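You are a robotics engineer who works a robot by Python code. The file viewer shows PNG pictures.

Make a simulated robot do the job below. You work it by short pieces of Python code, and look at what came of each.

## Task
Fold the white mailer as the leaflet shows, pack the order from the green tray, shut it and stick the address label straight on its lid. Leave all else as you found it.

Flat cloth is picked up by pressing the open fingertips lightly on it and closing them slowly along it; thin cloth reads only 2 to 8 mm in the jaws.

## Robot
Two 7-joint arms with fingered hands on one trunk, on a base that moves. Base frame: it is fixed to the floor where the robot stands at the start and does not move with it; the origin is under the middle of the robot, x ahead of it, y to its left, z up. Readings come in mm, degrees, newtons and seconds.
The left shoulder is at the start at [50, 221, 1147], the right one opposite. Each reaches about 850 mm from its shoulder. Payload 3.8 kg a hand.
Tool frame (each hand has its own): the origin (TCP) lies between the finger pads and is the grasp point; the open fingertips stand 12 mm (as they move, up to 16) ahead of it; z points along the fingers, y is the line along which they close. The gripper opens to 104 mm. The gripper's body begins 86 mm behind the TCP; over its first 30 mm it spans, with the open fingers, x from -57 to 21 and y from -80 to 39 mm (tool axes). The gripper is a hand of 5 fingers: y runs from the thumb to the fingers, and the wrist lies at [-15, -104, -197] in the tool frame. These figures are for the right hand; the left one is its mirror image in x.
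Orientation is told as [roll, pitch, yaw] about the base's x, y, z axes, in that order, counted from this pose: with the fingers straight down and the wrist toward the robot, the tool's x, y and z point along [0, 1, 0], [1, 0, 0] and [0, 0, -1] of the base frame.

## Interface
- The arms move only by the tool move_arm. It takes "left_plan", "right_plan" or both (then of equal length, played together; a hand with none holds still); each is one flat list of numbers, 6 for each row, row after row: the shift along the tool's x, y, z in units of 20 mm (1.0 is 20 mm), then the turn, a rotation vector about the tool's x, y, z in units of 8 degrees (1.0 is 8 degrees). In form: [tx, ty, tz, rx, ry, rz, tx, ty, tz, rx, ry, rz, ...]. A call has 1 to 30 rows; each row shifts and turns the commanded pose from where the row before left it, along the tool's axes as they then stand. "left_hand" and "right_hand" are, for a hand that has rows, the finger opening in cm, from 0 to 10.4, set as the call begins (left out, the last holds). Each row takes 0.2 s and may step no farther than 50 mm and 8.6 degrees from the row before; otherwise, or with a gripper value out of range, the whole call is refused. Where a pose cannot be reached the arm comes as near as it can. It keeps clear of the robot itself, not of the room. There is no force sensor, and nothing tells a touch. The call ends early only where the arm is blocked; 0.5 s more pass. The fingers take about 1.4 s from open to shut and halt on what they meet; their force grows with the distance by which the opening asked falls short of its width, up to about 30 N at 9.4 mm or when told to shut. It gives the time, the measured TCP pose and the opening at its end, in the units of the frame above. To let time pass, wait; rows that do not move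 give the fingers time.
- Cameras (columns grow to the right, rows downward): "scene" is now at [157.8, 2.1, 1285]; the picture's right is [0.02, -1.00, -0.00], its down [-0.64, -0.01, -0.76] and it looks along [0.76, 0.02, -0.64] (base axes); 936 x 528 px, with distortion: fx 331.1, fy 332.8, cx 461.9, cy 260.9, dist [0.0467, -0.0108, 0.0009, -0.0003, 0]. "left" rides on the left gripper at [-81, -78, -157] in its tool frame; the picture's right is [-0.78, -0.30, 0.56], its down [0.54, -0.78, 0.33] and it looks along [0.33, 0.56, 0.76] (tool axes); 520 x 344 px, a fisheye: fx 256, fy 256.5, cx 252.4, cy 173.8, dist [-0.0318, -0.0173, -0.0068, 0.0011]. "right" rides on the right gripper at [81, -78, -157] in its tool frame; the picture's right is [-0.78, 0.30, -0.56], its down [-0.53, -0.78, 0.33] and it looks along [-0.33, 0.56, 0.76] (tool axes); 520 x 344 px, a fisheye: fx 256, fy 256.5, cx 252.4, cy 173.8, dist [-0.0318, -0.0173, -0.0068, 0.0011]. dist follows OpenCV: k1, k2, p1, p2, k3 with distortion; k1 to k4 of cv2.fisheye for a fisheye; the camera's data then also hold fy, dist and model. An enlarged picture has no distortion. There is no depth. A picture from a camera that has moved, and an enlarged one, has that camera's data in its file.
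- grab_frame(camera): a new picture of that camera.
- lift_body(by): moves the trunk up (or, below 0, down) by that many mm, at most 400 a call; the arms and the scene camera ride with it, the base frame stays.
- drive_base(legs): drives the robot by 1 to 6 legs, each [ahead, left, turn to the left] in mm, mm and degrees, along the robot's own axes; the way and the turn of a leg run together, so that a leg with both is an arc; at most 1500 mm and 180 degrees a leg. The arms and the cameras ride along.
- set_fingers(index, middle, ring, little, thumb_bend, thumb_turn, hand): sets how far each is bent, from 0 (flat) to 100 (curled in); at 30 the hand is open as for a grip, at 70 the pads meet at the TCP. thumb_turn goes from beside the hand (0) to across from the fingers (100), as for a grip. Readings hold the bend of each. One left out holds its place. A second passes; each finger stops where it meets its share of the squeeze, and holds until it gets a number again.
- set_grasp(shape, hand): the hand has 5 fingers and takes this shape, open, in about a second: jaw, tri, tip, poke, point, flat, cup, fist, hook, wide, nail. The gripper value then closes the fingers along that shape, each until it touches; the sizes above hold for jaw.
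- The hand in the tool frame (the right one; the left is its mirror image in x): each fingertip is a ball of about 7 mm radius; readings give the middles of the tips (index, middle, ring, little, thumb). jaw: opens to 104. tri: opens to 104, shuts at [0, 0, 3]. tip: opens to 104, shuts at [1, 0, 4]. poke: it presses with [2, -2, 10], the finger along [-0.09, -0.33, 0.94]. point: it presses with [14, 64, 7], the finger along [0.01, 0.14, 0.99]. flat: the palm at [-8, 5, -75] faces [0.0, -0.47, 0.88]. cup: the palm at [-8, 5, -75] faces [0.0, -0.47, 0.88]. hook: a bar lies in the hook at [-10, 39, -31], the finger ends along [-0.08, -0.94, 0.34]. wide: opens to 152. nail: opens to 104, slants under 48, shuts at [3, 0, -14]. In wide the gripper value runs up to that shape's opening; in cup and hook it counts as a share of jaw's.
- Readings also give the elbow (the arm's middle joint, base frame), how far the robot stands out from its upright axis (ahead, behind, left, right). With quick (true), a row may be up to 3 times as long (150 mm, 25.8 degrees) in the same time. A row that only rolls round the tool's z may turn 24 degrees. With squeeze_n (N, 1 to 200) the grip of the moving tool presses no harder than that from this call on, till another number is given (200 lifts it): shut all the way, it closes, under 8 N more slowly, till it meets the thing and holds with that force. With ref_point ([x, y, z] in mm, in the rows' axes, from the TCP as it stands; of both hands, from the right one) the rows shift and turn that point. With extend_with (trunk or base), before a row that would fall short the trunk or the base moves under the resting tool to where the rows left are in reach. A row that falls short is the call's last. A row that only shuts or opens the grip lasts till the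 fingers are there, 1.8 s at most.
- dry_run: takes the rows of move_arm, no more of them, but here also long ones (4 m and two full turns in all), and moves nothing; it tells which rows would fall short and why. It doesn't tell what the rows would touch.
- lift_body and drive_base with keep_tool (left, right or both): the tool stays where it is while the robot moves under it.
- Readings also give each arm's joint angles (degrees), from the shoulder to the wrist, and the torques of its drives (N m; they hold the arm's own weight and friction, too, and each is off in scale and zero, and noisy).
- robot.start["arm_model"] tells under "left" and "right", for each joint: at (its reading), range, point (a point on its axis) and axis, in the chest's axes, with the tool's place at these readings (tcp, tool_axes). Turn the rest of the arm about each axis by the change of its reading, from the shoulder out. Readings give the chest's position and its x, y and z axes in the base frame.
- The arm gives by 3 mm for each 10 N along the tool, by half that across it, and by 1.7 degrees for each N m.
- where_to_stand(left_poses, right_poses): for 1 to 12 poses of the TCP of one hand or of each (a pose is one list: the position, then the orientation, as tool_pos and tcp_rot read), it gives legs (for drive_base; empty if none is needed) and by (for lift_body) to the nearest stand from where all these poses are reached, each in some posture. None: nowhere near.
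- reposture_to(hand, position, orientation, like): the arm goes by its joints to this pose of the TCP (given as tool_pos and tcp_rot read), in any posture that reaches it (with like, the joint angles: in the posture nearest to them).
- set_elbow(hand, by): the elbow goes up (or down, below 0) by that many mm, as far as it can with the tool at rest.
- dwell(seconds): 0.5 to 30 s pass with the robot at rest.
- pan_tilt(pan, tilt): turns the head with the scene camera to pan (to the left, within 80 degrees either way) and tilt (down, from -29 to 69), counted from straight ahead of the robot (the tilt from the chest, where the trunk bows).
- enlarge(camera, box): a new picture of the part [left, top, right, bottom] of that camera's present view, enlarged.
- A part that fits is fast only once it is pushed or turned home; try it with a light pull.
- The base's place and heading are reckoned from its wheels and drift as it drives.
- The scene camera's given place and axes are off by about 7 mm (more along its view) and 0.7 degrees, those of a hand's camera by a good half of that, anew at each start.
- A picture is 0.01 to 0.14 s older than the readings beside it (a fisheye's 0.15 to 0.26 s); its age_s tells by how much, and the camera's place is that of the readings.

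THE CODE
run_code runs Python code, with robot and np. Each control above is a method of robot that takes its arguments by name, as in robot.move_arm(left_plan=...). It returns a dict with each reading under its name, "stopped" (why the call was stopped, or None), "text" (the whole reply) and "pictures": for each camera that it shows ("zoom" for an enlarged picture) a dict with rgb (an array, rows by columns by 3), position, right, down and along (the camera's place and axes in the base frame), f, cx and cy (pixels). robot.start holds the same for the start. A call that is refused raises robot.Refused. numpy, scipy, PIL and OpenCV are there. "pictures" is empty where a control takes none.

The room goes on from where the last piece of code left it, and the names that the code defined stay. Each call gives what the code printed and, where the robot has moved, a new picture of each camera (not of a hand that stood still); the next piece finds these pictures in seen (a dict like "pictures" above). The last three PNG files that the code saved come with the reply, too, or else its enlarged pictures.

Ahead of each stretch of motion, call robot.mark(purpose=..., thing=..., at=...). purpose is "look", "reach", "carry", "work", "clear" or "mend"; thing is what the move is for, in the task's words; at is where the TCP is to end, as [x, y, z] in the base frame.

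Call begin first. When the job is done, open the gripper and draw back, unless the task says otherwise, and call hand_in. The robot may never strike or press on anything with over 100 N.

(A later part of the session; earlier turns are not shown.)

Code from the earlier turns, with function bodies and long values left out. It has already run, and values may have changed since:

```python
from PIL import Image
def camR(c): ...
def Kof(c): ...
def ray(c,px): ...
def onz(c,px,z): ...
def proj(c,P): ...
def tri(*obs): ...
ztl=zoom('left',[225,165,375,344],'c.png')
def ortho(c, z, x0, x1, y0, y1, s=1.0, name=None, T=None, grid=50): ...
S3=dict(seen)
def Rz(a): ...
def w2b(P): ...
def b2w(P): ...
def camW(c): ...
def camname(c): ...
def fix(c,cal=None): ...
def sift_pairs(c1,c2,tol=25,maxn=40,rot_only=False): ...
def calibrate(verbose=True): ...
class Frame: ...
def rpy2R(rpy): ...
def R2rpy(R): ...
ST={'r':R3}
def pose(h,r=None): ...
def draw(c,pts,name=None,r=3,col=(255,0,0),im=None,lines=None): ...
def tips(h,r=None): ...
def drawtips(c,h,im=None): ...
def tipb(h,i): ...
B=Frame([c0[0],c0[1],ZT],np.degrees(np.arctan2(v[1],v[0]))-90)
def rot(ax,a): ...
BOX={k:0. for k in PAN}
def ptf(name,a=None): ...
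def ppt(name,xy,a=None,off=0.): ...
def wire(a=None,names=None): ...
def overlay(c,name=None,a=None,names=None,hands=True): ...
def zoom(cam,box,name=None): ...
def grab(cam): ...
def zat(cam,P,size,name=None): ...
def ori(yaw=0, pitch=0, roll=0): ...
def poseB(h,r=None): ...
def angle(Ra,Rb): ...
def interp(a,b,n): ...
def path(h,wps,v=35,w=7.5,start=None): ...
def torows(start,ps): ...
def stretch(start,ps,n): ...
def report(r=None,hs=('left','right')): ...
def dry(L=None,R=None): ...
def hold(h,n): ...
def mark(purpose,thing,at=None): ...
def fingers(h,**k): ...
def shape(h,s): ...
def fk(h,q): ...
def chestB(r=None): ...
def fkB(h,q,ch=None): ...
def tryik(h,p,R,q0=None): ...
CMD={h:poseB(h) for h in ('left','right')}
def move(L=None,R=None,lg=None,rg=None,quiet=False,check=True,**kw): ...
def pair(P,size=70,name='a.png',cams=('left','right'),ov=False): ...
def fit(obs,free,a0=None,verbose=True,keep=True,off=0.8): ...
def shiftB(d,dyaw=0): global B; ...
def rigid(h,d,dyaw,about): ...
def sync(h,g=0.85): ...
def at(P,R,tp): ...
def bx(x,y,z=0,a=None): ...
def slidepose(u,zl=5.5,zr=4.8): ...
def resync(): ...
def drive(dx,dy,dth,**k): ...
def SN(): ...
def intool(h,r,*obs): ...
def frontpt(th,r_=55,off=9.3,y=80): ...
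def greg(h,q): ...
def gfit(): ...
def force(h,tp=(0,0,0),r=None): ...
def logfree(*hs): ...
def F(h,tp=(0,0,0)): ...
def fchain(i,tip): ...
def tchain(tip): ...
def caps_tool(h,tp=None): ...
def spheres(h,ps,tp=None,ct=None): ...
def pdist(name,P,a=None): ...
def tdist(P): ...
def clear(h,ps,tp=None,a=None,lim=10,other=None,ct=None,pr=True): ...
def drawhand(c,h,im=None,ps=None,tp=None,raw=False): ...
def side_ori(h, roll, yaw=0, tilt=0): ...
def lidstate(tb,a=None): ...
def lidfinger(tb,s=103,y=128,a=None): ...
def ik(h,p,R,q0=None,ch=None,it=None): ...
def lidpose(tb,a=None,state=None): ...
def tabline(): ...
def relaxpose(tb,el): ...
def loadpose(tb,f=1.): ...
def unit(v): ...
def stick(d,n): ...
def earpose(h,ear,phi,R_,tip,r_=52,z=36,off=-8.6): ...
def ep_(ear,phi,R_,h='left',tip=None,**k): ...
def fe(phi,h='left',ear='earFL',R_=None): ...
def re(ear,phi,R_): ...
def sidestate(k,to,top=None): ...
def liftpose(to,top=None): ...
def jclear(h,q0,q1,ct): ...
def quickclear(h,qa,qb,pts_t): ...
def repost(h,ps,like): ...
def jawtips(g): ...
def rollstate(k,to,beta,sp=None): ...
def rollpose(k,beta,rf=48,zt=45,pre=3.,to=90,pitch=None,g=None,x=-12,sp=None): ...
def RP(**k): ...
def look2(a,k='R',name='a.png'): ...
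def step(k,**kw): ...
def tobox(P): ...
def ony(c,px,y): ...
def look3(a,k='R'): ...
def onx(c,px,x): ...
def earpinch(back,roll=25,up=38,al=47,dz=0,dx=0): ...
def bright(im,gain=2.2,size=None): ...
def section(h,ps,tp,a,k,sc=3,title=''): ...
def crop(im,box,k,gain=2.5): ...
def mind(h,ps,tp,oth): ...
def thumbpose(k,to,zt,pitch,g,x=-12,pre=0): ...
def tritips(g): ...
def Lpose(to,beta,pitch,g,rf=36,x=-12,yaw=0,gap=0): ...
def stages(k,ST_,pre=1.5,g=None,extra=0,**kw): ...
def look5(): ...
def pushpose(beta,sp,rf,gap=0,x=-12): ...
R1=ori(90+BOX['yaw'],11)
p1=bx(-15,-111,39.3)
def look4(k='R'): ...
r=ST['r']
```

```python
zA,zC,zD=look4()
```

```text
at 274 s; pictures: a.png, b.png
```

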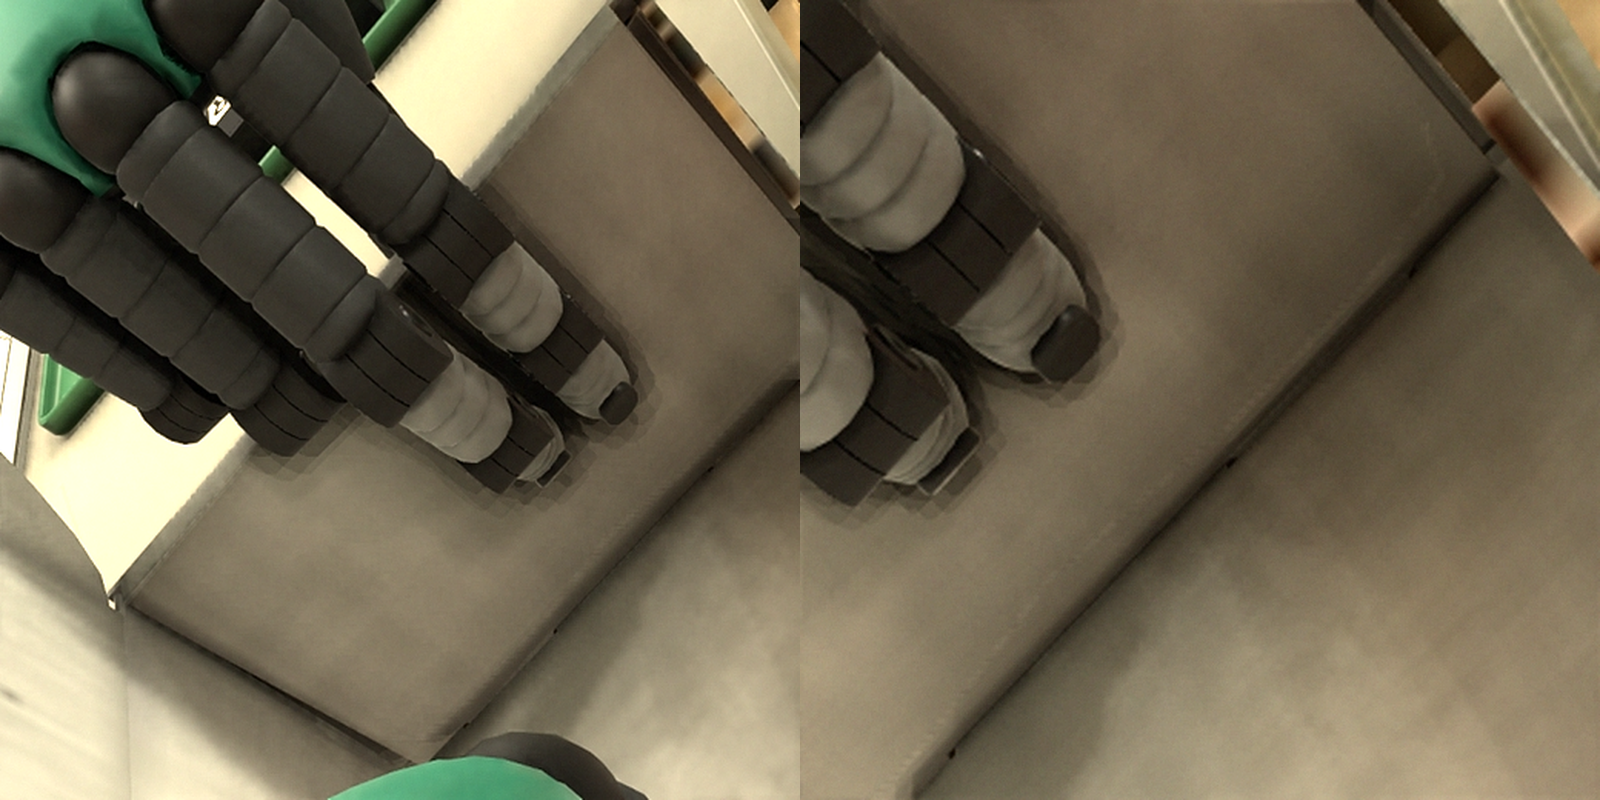

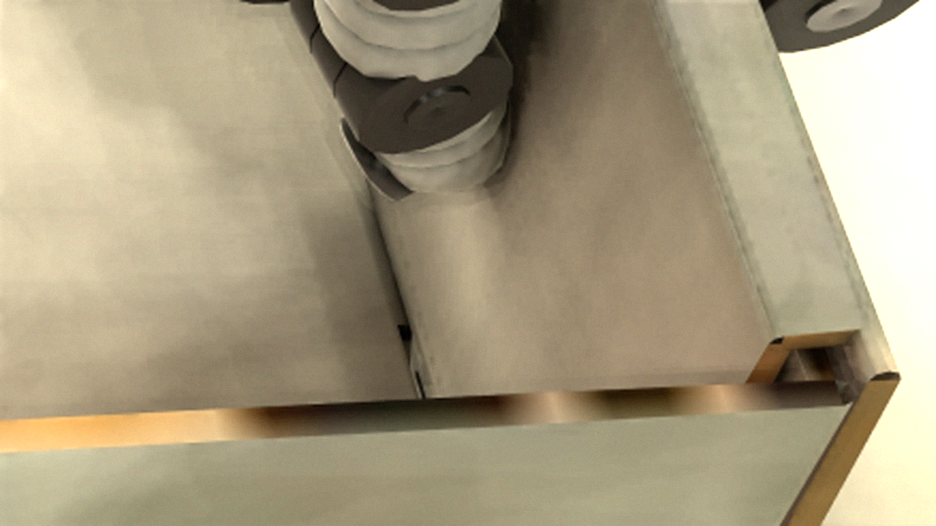

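```python
import inspect
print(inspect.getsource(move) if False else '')
print(CMD['right'][0], CMD['left'][0])
r=robot.dwell(seconds=12)
print(r['text'][:1500])
ST['r']=r if 'left' in r or True else ST['r']
print(list(r.keys()))
look4()
```

```text
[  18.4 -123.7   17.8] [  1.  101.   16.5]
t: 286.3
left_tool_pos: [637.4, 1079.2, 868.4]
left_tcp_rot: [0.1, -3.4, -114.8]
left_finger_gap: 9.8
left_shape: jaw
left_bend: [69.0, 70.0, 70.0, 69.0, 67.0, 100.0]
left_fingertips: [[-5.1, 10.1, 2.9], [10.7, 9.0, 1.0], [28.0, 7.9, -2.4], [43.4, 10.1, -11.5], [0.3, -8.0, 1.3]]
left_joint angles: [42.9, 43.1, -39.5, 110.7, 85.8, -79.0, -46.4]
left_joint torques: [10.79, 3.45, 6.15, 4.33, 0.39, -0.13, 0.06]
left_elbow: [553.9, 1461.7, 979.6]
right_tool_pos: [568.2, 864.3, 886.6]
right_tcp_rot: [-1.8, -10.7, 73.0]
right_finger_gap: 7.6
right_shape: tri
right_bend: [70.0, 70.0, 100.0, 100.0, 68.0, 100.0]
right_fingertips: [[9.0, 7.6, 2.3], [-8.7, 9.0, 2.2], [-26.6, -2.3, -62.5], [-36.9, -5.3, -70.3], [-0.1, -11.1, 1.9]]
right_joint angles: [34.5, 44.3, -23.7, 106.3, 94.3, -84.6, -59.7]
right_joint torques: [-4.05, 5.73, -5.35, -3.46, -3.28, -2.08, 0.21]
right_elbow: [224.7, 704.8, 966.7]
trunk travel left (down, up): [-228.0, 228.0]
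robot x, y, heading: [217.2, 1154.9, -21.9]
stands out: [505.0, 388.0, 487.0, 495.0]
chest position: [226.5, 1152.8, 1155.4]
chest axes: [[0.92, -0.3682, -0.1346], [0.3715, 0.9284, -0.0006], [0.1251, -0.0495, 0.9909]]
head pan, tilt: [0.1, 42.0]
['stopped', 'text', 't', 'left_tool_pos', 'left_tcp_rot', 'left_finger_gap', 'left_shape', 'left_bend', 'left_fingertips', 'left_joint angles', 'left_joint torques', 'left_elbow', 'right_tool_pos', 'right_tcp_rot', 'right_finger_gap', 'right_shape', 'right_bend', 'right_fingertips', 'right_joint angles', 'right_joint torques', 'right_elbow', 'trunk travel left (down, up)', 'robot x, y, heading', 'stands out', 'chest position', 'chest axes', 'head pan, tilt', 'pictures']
at 286 s; pictures: scene, a.png, b.png
```

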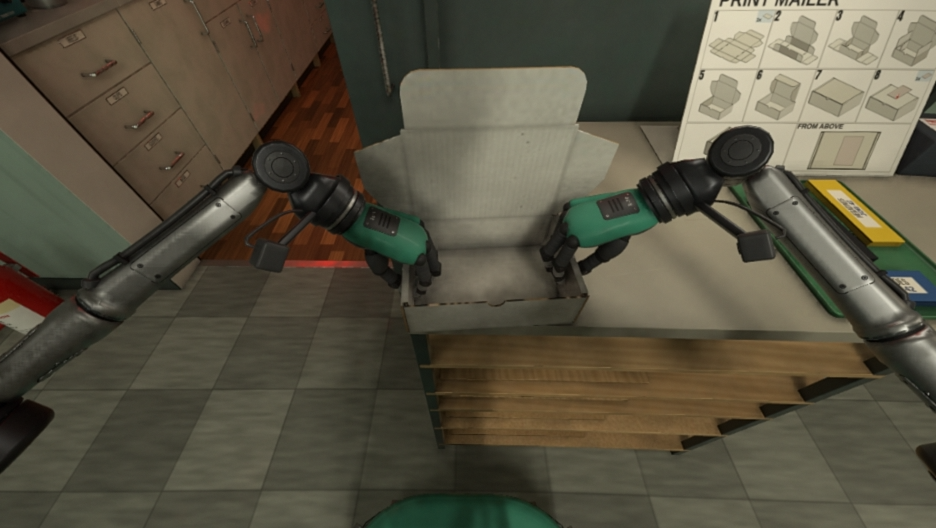

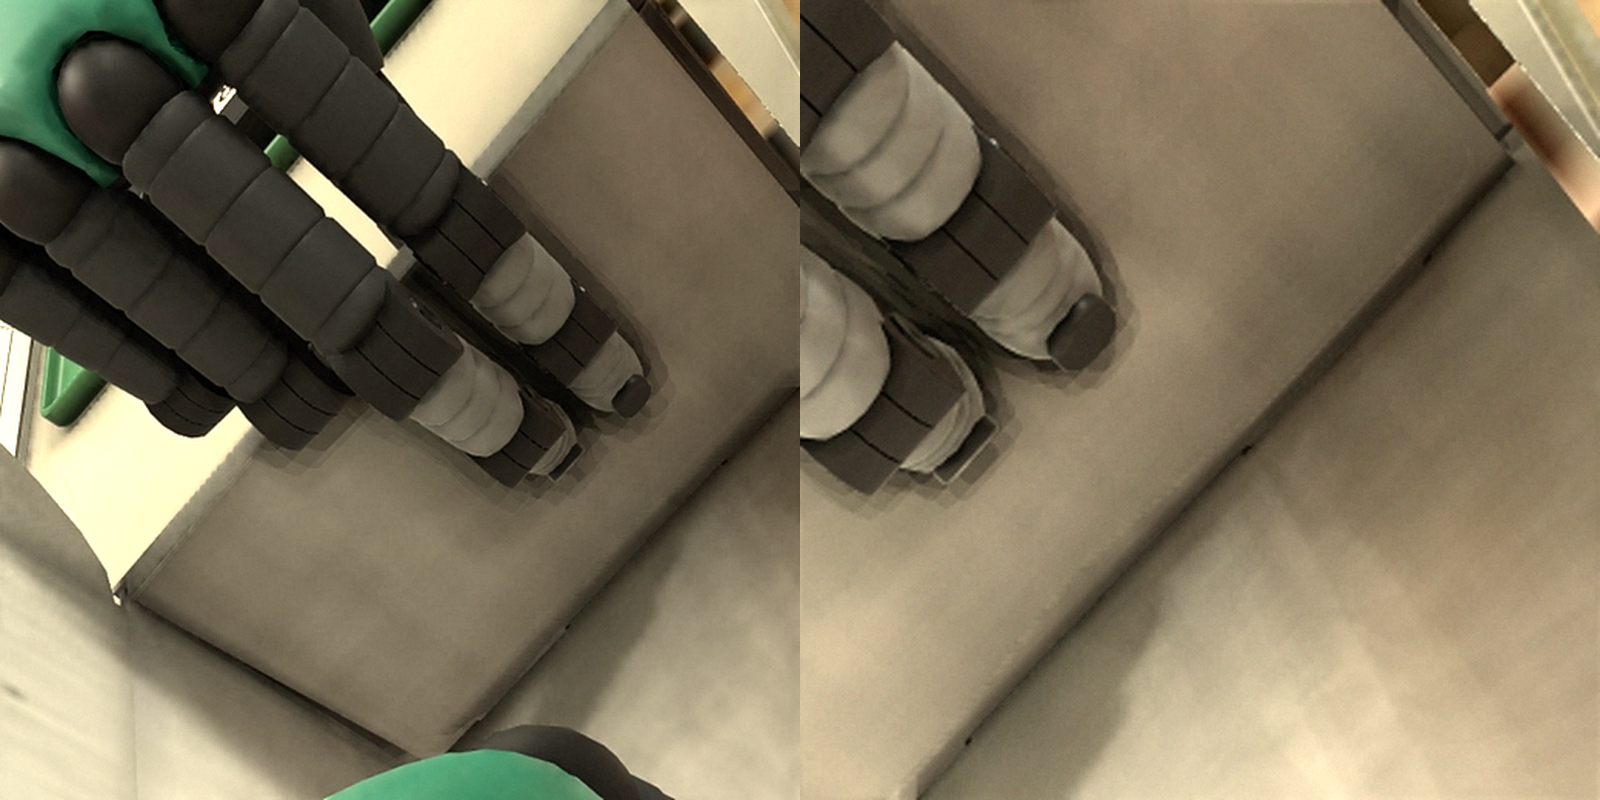

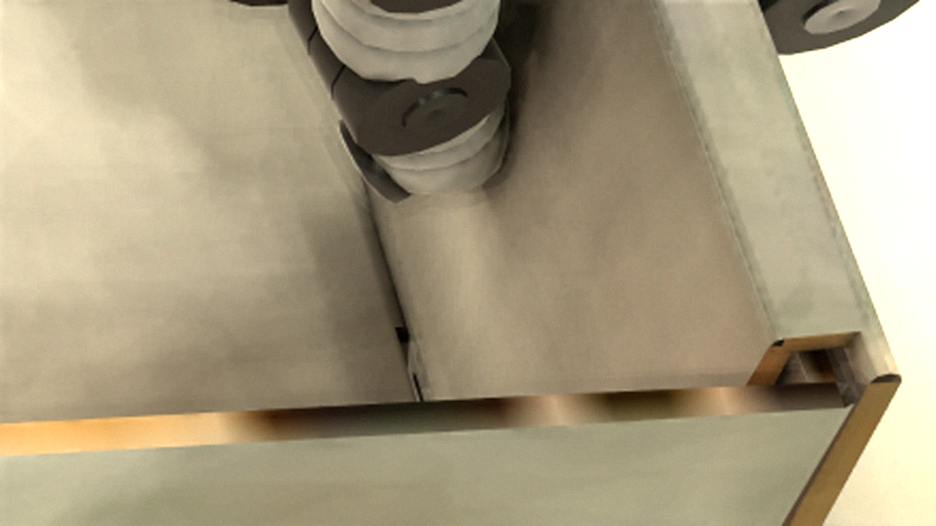

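```python
import inspect,types
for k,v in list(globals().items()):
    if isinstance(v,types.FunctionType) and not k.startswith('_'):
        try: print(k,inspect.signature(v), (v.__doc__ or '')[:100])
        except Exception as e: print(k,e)
print(BOX)
print({k:type(v) for k,v in vars(B).items()}, [a for a in dir(B) if not a.startswith('_')])
print(force('right'),force('left'))
```

```text
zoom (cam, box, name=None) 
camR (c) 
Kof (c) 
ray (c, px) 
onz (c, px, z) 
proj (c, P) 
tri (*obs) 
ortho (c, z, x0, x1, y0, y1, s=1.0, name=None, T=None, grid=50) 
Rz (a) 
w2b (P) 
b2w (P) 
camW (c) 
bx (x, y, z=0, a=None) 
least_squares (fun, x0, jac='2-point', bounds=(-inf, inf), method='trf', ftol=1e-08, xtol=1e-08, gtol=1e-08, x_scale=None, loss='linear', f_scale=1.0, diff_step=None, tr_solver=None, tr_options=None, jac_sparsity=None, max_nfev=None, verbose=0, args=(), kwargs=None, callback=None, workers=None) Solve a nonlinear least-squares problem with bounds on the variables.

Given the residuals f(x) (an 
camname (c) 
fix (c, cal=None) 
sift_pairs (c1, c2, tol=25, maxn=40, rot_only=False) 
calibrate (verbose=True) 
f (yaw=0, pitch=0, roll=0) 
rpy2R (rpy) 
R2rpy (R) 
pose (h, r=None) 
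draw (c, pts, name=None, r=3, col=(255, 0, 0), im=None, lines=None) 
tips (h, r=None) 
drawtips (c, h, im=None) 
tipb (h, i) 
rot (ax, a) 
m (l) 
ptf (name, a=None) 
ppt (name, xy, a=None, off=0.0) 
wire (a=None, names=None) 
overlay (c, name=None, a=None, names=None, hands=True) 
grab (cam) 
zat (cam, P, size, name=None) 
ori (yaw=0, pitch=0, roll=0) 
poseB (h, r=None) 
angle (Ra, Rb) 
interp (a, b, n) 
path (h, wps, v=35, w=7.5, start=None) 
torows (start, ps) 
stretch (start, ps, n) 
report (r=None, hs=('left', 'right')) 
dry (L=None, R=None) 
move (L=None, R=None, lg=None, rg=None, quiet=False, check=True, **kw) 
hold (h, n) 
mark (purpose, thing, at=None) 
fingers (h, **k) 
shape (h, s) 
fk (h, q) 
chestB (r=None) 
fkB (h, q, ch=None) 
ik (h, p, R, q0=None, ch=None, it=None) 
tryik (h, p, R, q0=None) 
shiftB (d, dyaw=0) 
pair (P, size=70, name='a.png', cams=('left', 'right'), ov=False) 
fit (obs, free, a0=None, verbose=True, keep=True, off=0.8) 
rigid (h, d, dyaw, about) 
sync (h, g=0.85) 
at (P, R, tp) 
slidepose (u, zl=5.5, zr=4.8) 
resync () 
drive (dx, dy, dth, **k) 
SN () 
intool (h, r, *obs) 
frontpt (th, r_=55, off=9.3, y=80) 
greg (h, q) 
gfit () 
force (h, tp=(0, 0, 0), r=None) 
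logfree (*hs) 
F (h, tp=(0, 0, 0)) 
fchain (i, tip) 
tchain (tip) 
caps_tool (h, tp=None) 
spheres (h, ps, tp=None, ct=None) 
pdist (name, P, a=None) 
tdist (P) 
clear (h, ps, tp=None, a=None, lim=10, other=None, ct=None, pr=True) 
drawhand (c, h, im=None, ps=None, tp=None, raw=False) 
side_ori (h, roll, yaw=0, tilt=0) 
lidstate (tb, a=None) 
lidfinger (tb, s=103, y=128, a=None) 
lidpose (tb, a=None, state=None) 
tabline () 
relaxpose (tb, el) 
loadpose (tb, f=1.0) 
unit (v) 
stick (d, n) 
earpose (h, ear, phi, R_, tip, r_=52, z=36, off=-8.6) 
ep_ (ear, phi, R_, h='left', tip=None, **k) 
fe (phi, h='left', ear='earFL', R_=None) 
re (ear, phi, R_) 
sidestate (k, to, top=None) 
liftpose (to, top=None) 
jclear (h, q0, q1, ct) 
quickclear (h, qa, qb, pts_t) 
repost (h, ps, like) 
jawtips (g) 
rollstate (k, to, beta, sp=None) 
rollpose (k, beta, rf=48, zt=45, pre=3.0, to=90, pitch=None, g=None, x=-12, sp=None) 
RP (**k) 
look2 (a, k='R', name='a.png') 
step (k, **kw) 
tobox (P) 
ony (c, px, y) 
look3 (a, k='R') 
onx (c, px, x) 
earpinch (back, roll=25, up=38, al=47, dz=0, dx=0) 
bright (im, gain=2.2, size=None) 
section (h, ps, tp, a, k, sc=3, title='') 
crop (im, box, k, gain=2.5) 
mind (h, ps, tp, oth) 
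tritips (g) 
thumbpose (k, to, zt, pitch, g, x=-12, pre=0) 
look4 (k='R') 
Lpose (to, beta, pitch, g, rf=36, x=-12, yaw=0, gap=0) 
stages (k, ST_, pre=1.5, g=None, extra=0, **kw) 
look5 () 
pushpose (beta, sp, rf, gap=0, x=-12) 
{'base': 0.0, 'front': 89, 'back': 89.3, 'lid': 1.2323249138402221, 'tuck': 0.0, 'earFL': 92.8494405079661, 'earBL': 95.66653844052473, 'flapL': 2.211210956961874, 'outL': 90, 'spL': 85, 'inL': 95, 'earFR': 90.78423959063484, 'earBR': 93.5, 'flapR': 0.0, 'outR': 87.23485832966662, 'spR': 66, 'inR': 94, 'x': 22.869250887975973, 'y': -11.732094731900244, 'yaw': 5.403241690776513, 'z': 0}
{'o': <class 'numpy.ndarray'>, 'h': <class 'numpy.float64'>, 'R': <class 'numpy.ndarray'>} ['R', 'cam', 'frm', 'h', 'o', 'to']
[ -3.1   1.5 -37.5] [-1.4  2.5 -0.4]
at 286 s; pictures: none, as the robot has not moved
```

```python
p,R=CMD['right']
mark('clear','right side wall of the mailer',p+np.array([0,0,22]))
move(R=path('right',[(p+np.array([0,0,22.]),R)],v=8))
move(R=hold('right',3),rg=3.5)
print(force('right'))
look4()
```

```text
right tcp [  17.7 -125.3   37.9] err [-0.7 -1.7 -1.9] rot [-0.5  0.1  0. ] gap 6.5 bend [68.0, 68.0, 100.0, 100.0, 68.0, 100.0]
   tips [   7.5 -115.4   35.8] [  25.7 -114.2   35.7] [  45.7 -136.4   98.8] [  56.4 -139.7  105.9] [  18.6 -134.4   32.9] 
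   q [35.0, 44.4, -23.6, 106.4, 95.0, -85.8, -57.9] tau [11.28, 4.09, 6.89, 3.86, 0.77, 0.42, 0.05]
t 287.4 stopped None
right tcp [  16.3 -126.5   39.5] err [-2.1 -2.8 -0.3] rot [-0.1 -0.  -0.2] gap 34.8 bend [57.0, 57.0, 95.0, 96.0, 57.0, 100.0]
   tips [   6.  -102.8   40.8] [  23.  -101.4   39.6] [  41.1 -142.6   91.5] [  54.  -144.2   98.1] [  18.8 -150.9   31.6] 
   q [34.9, 44.5, -23.3, 106.4, 95.3, -85.7, -57.9] tau [9.03, 4.17, 4.54, 3.99, 0.28, 0.56, -0.04]
t 289.1 stopped None
[ 0.1  1.9 -5.7]
at 289 s; pictures: scene, right, a.png, b.png
```

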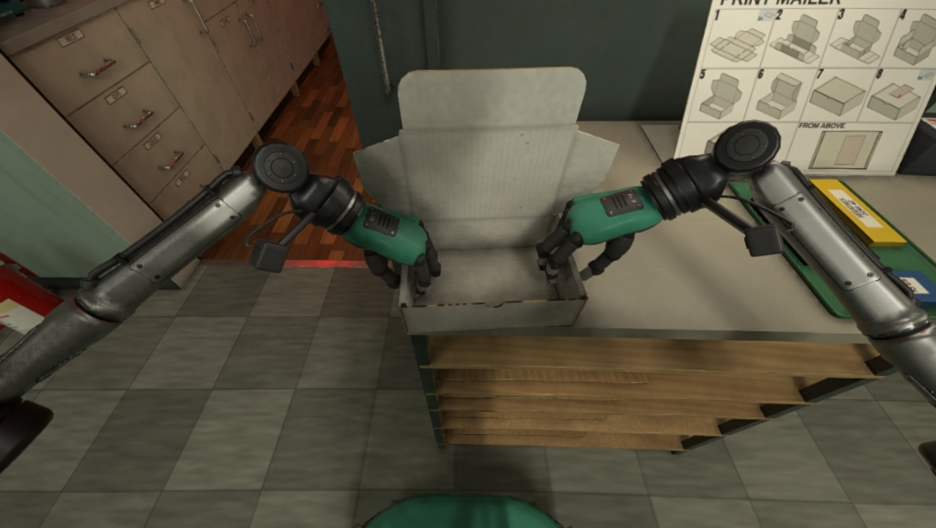

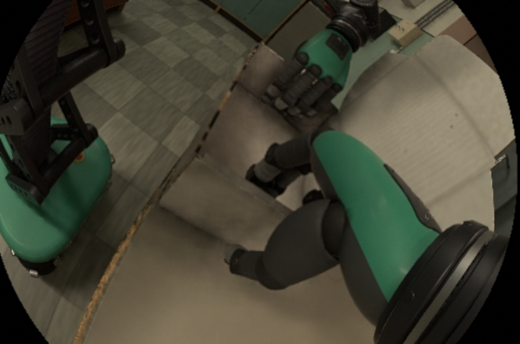

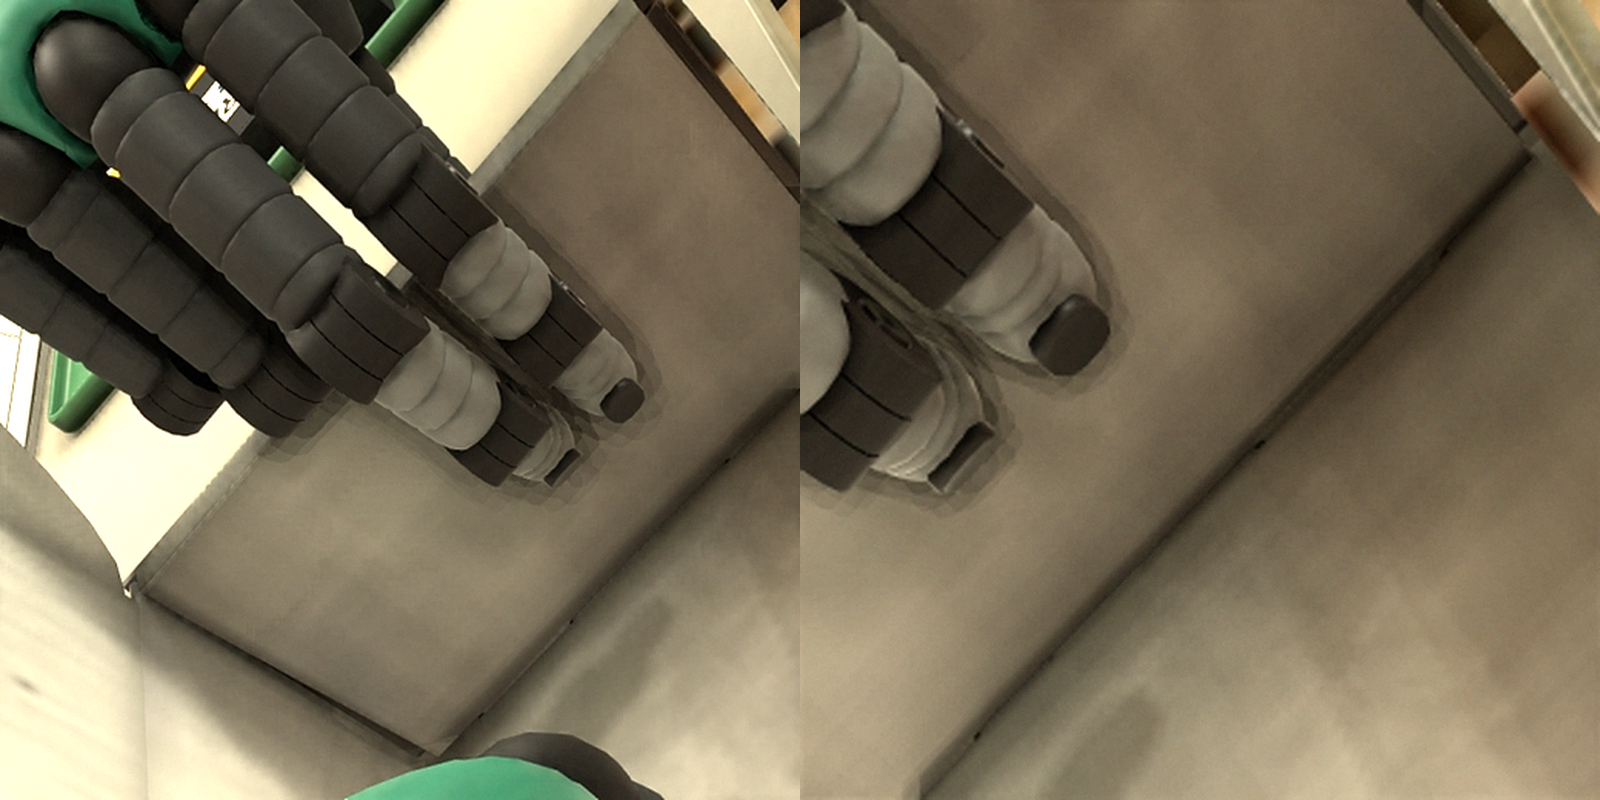

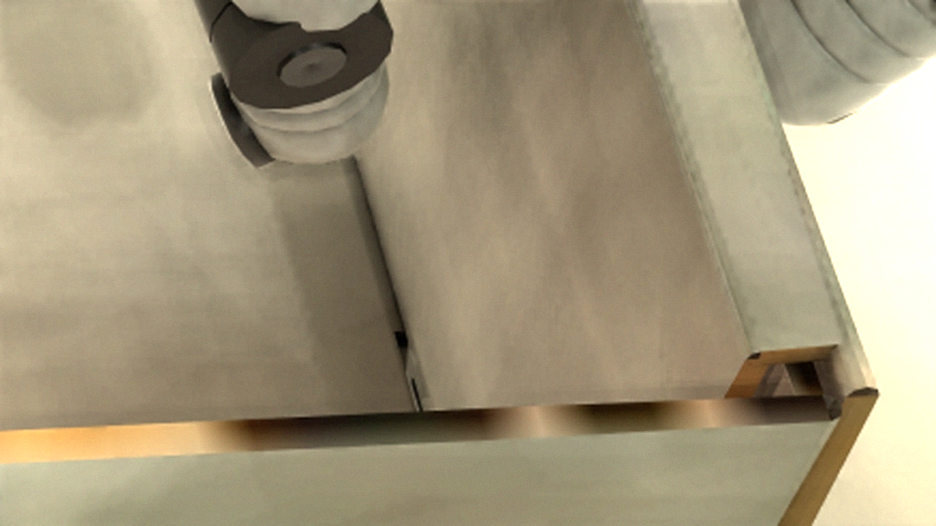

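```python
BOX.update(outR=90,spR=90,inR=90)
import dis
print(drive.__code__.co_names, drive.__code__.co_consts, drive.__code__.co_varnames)
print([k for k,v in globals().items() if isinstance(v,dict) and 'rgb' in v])
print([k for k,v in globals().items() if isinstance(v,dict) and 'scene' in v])
z=zoom('scene',[700,130,936,330],'a.png')
import os,glob
print(sorted(glob.glob('*.png')))
```

```text
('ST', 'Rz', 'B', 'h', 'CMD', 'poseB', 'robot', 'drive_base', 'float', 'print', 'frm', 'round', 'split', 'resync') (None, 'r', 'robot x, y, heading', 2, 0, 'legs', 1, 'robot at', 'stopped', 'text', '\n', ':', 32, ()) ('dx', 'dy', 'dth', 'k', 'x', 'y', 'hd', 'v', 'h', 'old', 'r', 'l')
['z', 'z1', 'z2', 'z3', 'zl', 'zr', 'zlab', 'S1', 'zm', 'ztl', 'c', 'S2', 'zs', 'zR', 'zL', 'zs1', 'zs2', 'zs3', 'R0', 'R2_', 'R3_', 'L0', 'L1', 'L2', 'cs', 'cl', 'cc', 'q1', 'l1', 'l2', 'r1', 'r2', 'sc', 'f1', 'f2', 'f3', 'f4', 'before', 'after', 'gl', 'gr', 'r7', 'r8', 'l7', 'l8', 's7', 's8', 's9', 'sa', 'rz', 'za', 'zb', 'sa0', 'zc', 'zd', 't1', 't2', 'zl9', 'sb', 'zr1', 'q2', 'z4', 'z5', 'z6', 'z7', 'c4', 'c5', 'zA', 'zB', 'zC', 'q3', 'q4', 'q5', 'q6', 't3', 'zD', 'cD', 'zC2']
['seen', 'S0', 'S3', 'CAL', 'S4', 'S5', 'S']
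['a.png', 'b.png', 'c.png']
at 289 s; pictures: a.png
```

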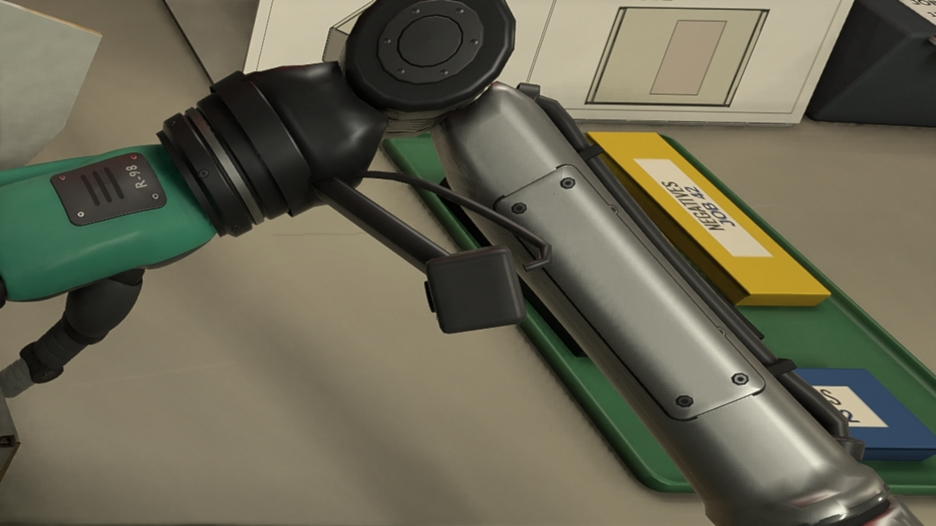

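```python
from PIL import Image
names=['z','z1','z2','z3','zl','zr','zlab','S1','zm','ztl','S2','zs','zR','zL','zs1','zs2','zs3']
W=Image.new('RGB',(468*4,264*5))
from PIL import ImageDraw
for i,n in enumerate(names):
    im=Image.fromarray(globals()[n]['rgb']).resize((468,264)); ImageDraw.Draw(im).text((5,5),n,fill=(255,0,0))
    W.paste(im,((i%4)*468,(i//4)*264))
for j,n in enumerate(['S0','S3','S4']):
    i=17+j
    im=Image.fromarray(globals()[n]['scene']['rgb']).resize((468,264)); ImageDraw.Draw(im).text((5,5),n,fill=(255,0,0))
    W.paste(im,((i%4)*468,(i//4)*264))
W.save('a.png')
```

```text
at 289 s; pictures: a.png
```

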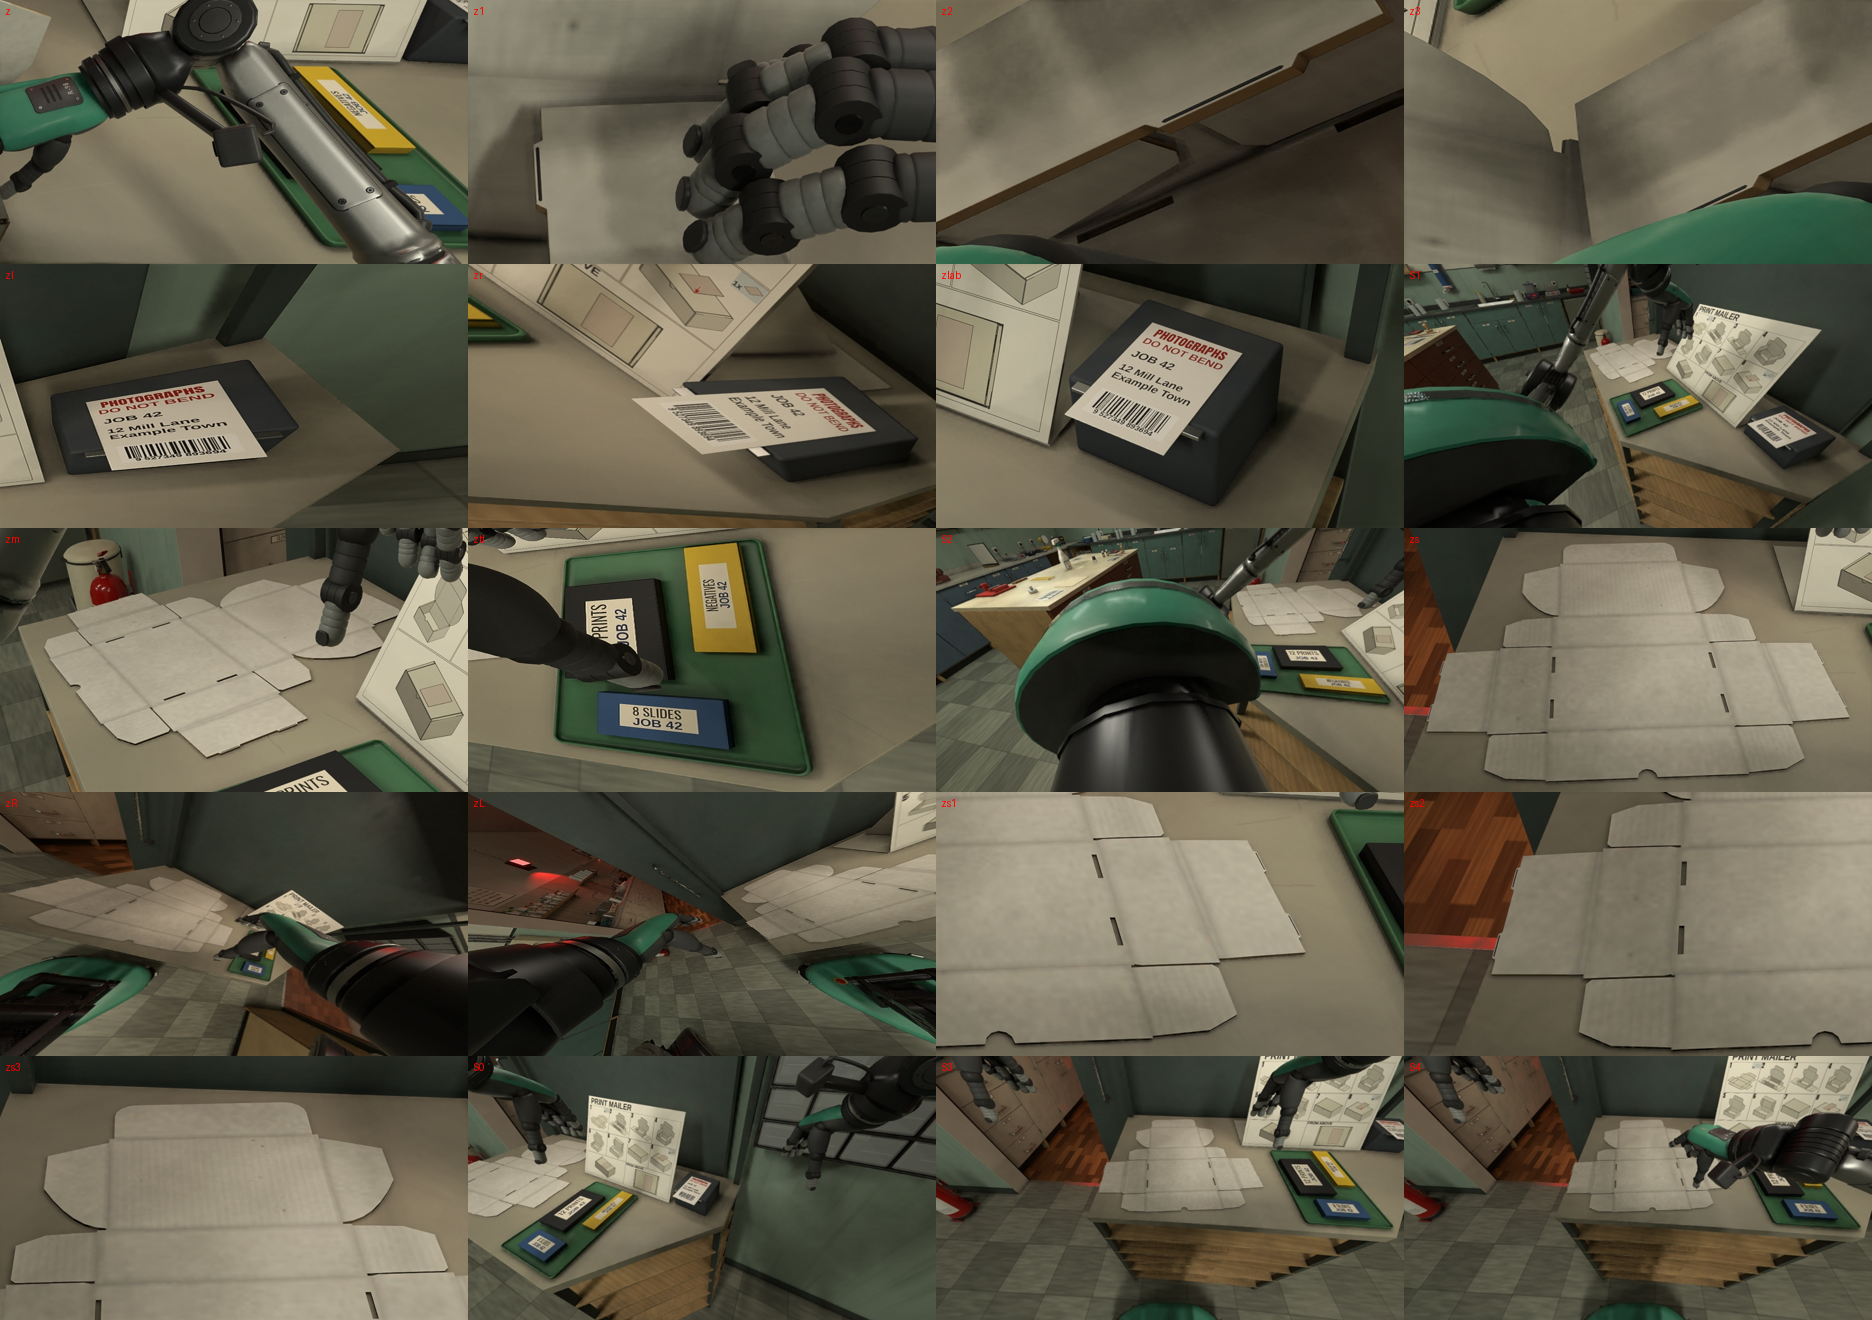

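```python
cS3=B.cam(S3['scene'])
print(cS3['position'])
try:
    ortho(cS3,18,-60,320,-780,-460,s=2.5,name='a.png')
except Exception as e: print('e',e)
ortho(B.cam(ztl),18,-60,320,-780,-460,s=2.5,name='b.png')
```

```text
[-260.5 -142.8  413.1]
at 289 s; pictures: a.png, b.png
```

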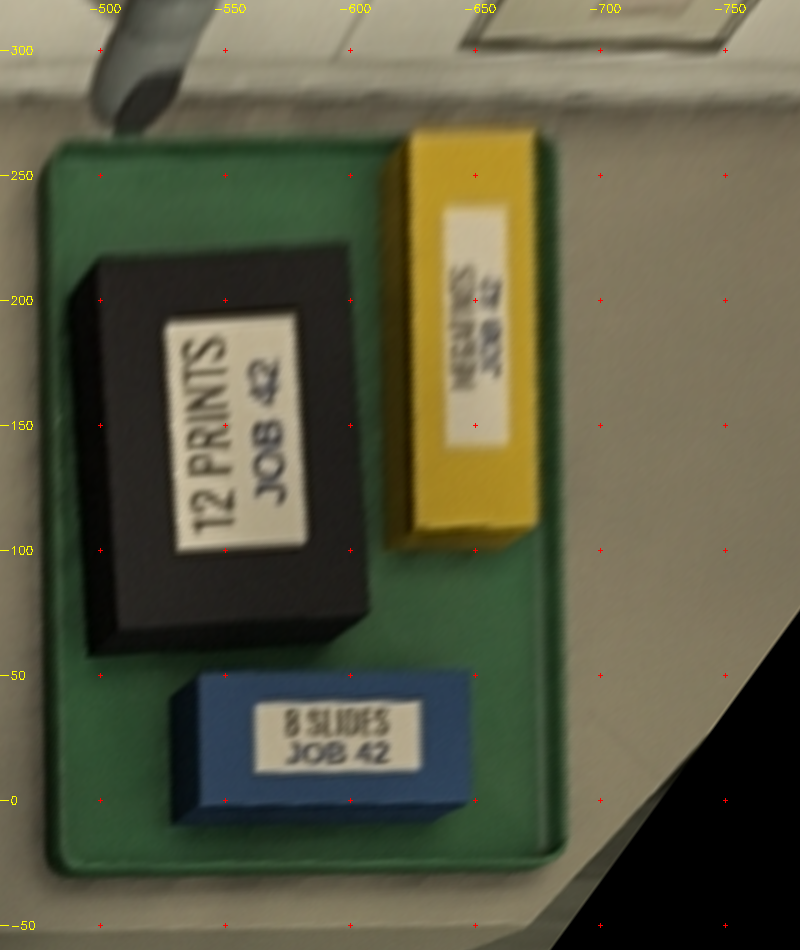

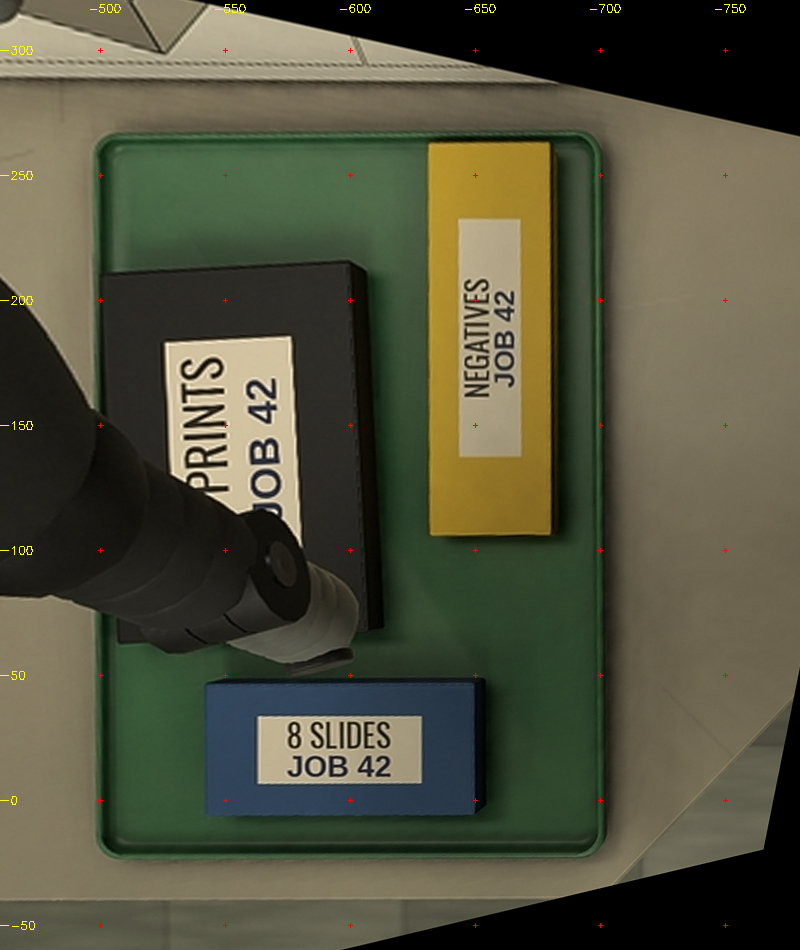

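```python
ch=chestB(); print(ch)
am=robot.start['arm_model']['right']
print(type(am), am.keys() if isinstance(am,dict) else len(am))
J=am['joints'] if 'joints' in am else None
print(J)
print(tryik('right',*CMD['right']))
print(ik('right',*CMD['right']))
```

```text
(array([-408.1,    8.2,  304.5]), array([[ 1. , -0. ,  0.1],
       [ 0. ,  1. ,  0. ],
       [-0.1,  0. ,  1. ]]))
<class 'dict'> dict_keys(['at', 'range', 'point', 'axis', 'slides', 'tcp', 'tool_axes'])
None
right [  18.4 -123.7   39.8] q [ 37  46 -27 106  97 -83 -58] err 0.0 0.0 elbow [-234. -412.  128.] wrist [  47. -262.  213.]
[ 37.1  46.4 -26.8 105.7  97.3 -83.3 -58.4]
(array([ 37.1,  46.4, -26.8, 105.7,  97.3, -83.3, -58.4]), np.float64(0.0006966137831205249), np.float64(0.0007100516871413636), array([[-365.6, -143. ,  299.2],
       [-364.2, -212. ,  299.2],
       [-333.3, -274.9,  246.6],
       [-233.8, -411.7,  128. ],
       [-132.2, -375.8,  144.6],
       [  46.6, -261.8,  213.5],
       [  42.7, -221. ,  176.7]]))
at 289 s; pictures: none, as the robot has not moved
```

```python
def chs(dx,dy,dz=0):
    c=chestB(); return (c[0]+np.array([dx,dy,dz]),c[1])
q0=np.array(ST['r']['right_joint angles'])
print(am['range'])
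def T_(name,h,p,R,ch,q0):
    q,e1,e2,P=ik(h,np.array(p,float),R,q0,ch)
    print(f'{name:12s}',np.round(q).astype(int),'err %.1f %.1f'%(e1,e2),'elbow',P[3].round(),'sh-wr %.0f'%np.linalg.norm(P[5]-P[1]))
    return q
for d in [(0,-275),(30,-275),(30,-310)]:
    print(d); ch=chs(*d)
    q=T_('black','right',(140,-554,14),ori(92,0),ch,q0)
    T_('inbox','right',(75,-285,14),ori(0,0),ch,q)
    T_('yellow','right',(185,-655,10),ori(90,0),ch,q)
    T_('blue','right',(22,-596,12),ori(0,0),ch,q)
    T_('label55','right',(280,-875,75),ori(-5,-55),ch,q)
    T_('label55b','right',(280,-875,75),ori(-5,55),ch,q)
print(ori(0,30))
```

```text
[[-66.0, 170.0], [-23.0, 147.0], [-147.0, 147.0], [2.0, 144.0], [-164.0, 164.0], [-115.0, 115.0], [-172.0, 172.0]]
(0, -275)
black        [ 60  43 -37  64  92 -94 -81] err 0.0 0.0 elbow [-169. -671.  180.] sh-wr 557
inbox        [ 45  21 -51 113  13 -97  56] err 0.1 0.0 elbow [-177. -568.   88.] sh-wr 393
yellow       [  84   31  -46   11   86  -97 -111] err 3.9 1.7 elbow [-103. -614.  256.] sh-wr 623
blue         [  3  22  19 129  28 -91   1] err 0.0 0.0 elbow [-359. -604.   30.] sh-wr 321
label55      [ 92  33 -35  11  30 -73 -22] err 87.0 37.0 elbow [-107. -628.  297.] sh-wr 623
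label55b     [ 46  37  18  40 110 -32 -95] err 0.0 0.0 elbow [-198. -666.  137.] sh-wr 604
(30, -275)
black        [ 53  48 -33  75  94 -93 -78] err 0.0 0.0 elbow [-166. -691.  172.] sh-wr 529
inbox        [  36   17  -46  119    5 -101   50] err 0.0 0.0 elbow [-181. -548.   56.] sh-wr 368
yellow       [ 72  43 -44  37  94 -98 -99] err 0.0 0.0 elbow [-115. -666.  219.] sh-wr 607
blue         [ -7  29  21 135  34 -86   8] err 0.1 0.0 elbow [-369. -639.   50.] sh-wr 295
label55      [ 92  35 -39  11  33 -77 -23] err 76.5 32.9 elbow [ -79. -633.  297.] sh-wr 623
label55b     [ 35  37  23  52 106 -31 -86] err 0.0 0.0 elbow [-201. -668.  110.] sh-wr 583
(30, -310)
black        [ 53  46 -34  78  92 -91 -73] err 0.0 0.0 elbow [-162. -718.  164.] sh-wr 519
inbox        [  48   19  -58  114   12 -100   62] err 0.1 0.0 elbow [-137. -588.   92.] sh-wr 387
yellow       [ 68  44 -43  47  94 -95 -92] err 0.0 0.0 elbow [-125. -705.  206.] sh-wr 592
blue         [ 47  96 -60 137  44 -51  63] err 0.0 0.0 elbow [-320. -815.  312.] sh-wr 282
label55      [ 92  32 -37  11  32 -80 -21] err 70.0 30.3 elbow [ -74. -658.  298.] sh-wr 623
label55b     [ 30  33  23  63  99 -27 -78] err 0.0 0.0 elbow [-216. -689.   89.] sh-wr 561
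[[ 0.   0.9  0.5]
 [ 1.   0.   0. ]
 [ 0.   0.5 -0.9]]
at 289 s; pictures: none, as the robot has not moved
```

```python
p,R=CMD['right']
Rr=path('right',[(p+np.array([0,0,65.]),R),(np.array([55.,-215,150]),ori(93,5)),(np.array([112.,-282,165]),ori(92,0))],v=30)
tgt=rigid('left',np.array([35.,0,0]),-5.4,np.array([BOX['x'],BOX['y'],0]))
print(tgt[0],len(Rr))
Lp=[CMD['left']]*3+interp(CMD['left'],tgt,len(Rr)-3)
for ps in Rr[::2]: print(ps[0].round(), end=' '); clear('right',ps,tritips(60),lim=12)
print(dry(Lp,Rr))
```

```text
[ 46.7 102.6  16.5] 10
[  18. -124.   61.]    right 
[  18. -124.  105.]    right 
[  37. -169.  127.]    right 
[  55. -215.  150.]    right 
[  93. -260.  160.]    right 
every row is in reach
left fingertips at the last pose, as now bent (base frame): [[672.0, 1057.0, 865.0], [686.0, 1050.0, 867.0], [701.0, 1042.0, 870.0], [714.0, 1033.0, 880.0], [686.0, 1071.0, 866.0]]
right fingertips at the last pose, as now bent (base frame): [[592.0, 707.0, 1010.0], [608.0, 701.0, 1010.0], [611.0, 665.0, 1069.0], [622.0, 661.0, 1075.0], [582.0, 657.0, 1011.0]]
at 289 s; pictures: scene
```

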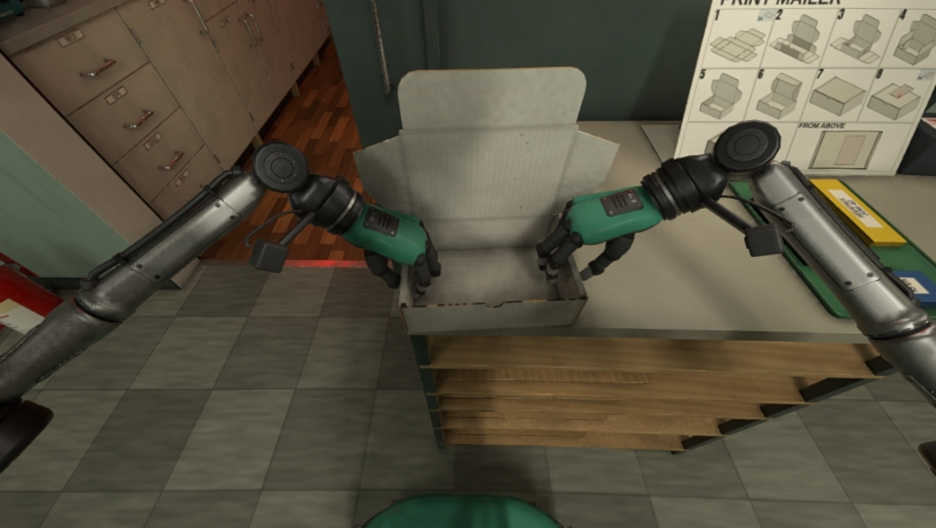

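```python
mark('carry','white mailer (slide it clear of the table edge)',tgt[0])
move(Lp,Rr,rg=10.4)
sA=grab('scene')
look4()
```

```text
left tcp [ 45.3 103.2  16.7] err [-1.4  0.7  0.2] rot [-0.2  0.4 -0.1] gap 9.8 bend [69.0, 71.0, 71.0, 69.0, 67.0, 100.0]
   tips [38.9 93.8 14.4] [55.5 92.7 17.4] [71.8 92.9 19. ] [87.2 88.2 28.5] [ 46.5 111.8  15.3] 
   q [50.4, 36.3, -41.5, 96.6, 88.2, -84.9, -56.4] tau [13.5, 2.2, 6.51, 5.25, 0.7, 0.48, 0.05]
right tcp [ 112.5 -283.2  162.6] err [ 0.5 -1.2 -2.4] rot [-0.2  0.6 -0.1] gap 97.5 bend [31.0, 30.0, 95.0, 96.0, 34.0, 97.0]
   tips [ 101.6 -226.8  159.5] [ 119.7 -224.5  158.6] [ 137.6 -289.2  217.4] [ 149.6 -289.7  224.1] [ 114.8 -342.4  161.1] 
   q [69.8, 48.8, -32.5, 75.1, 98.5, -106.8, -66.0] tau [14.93, 2.57, 6.89, 3.92, 0.66, 0.41, -0.1]
t 292.1 stopped None
at 292 s; pictures: scene, right, left, a.png, b.png
```

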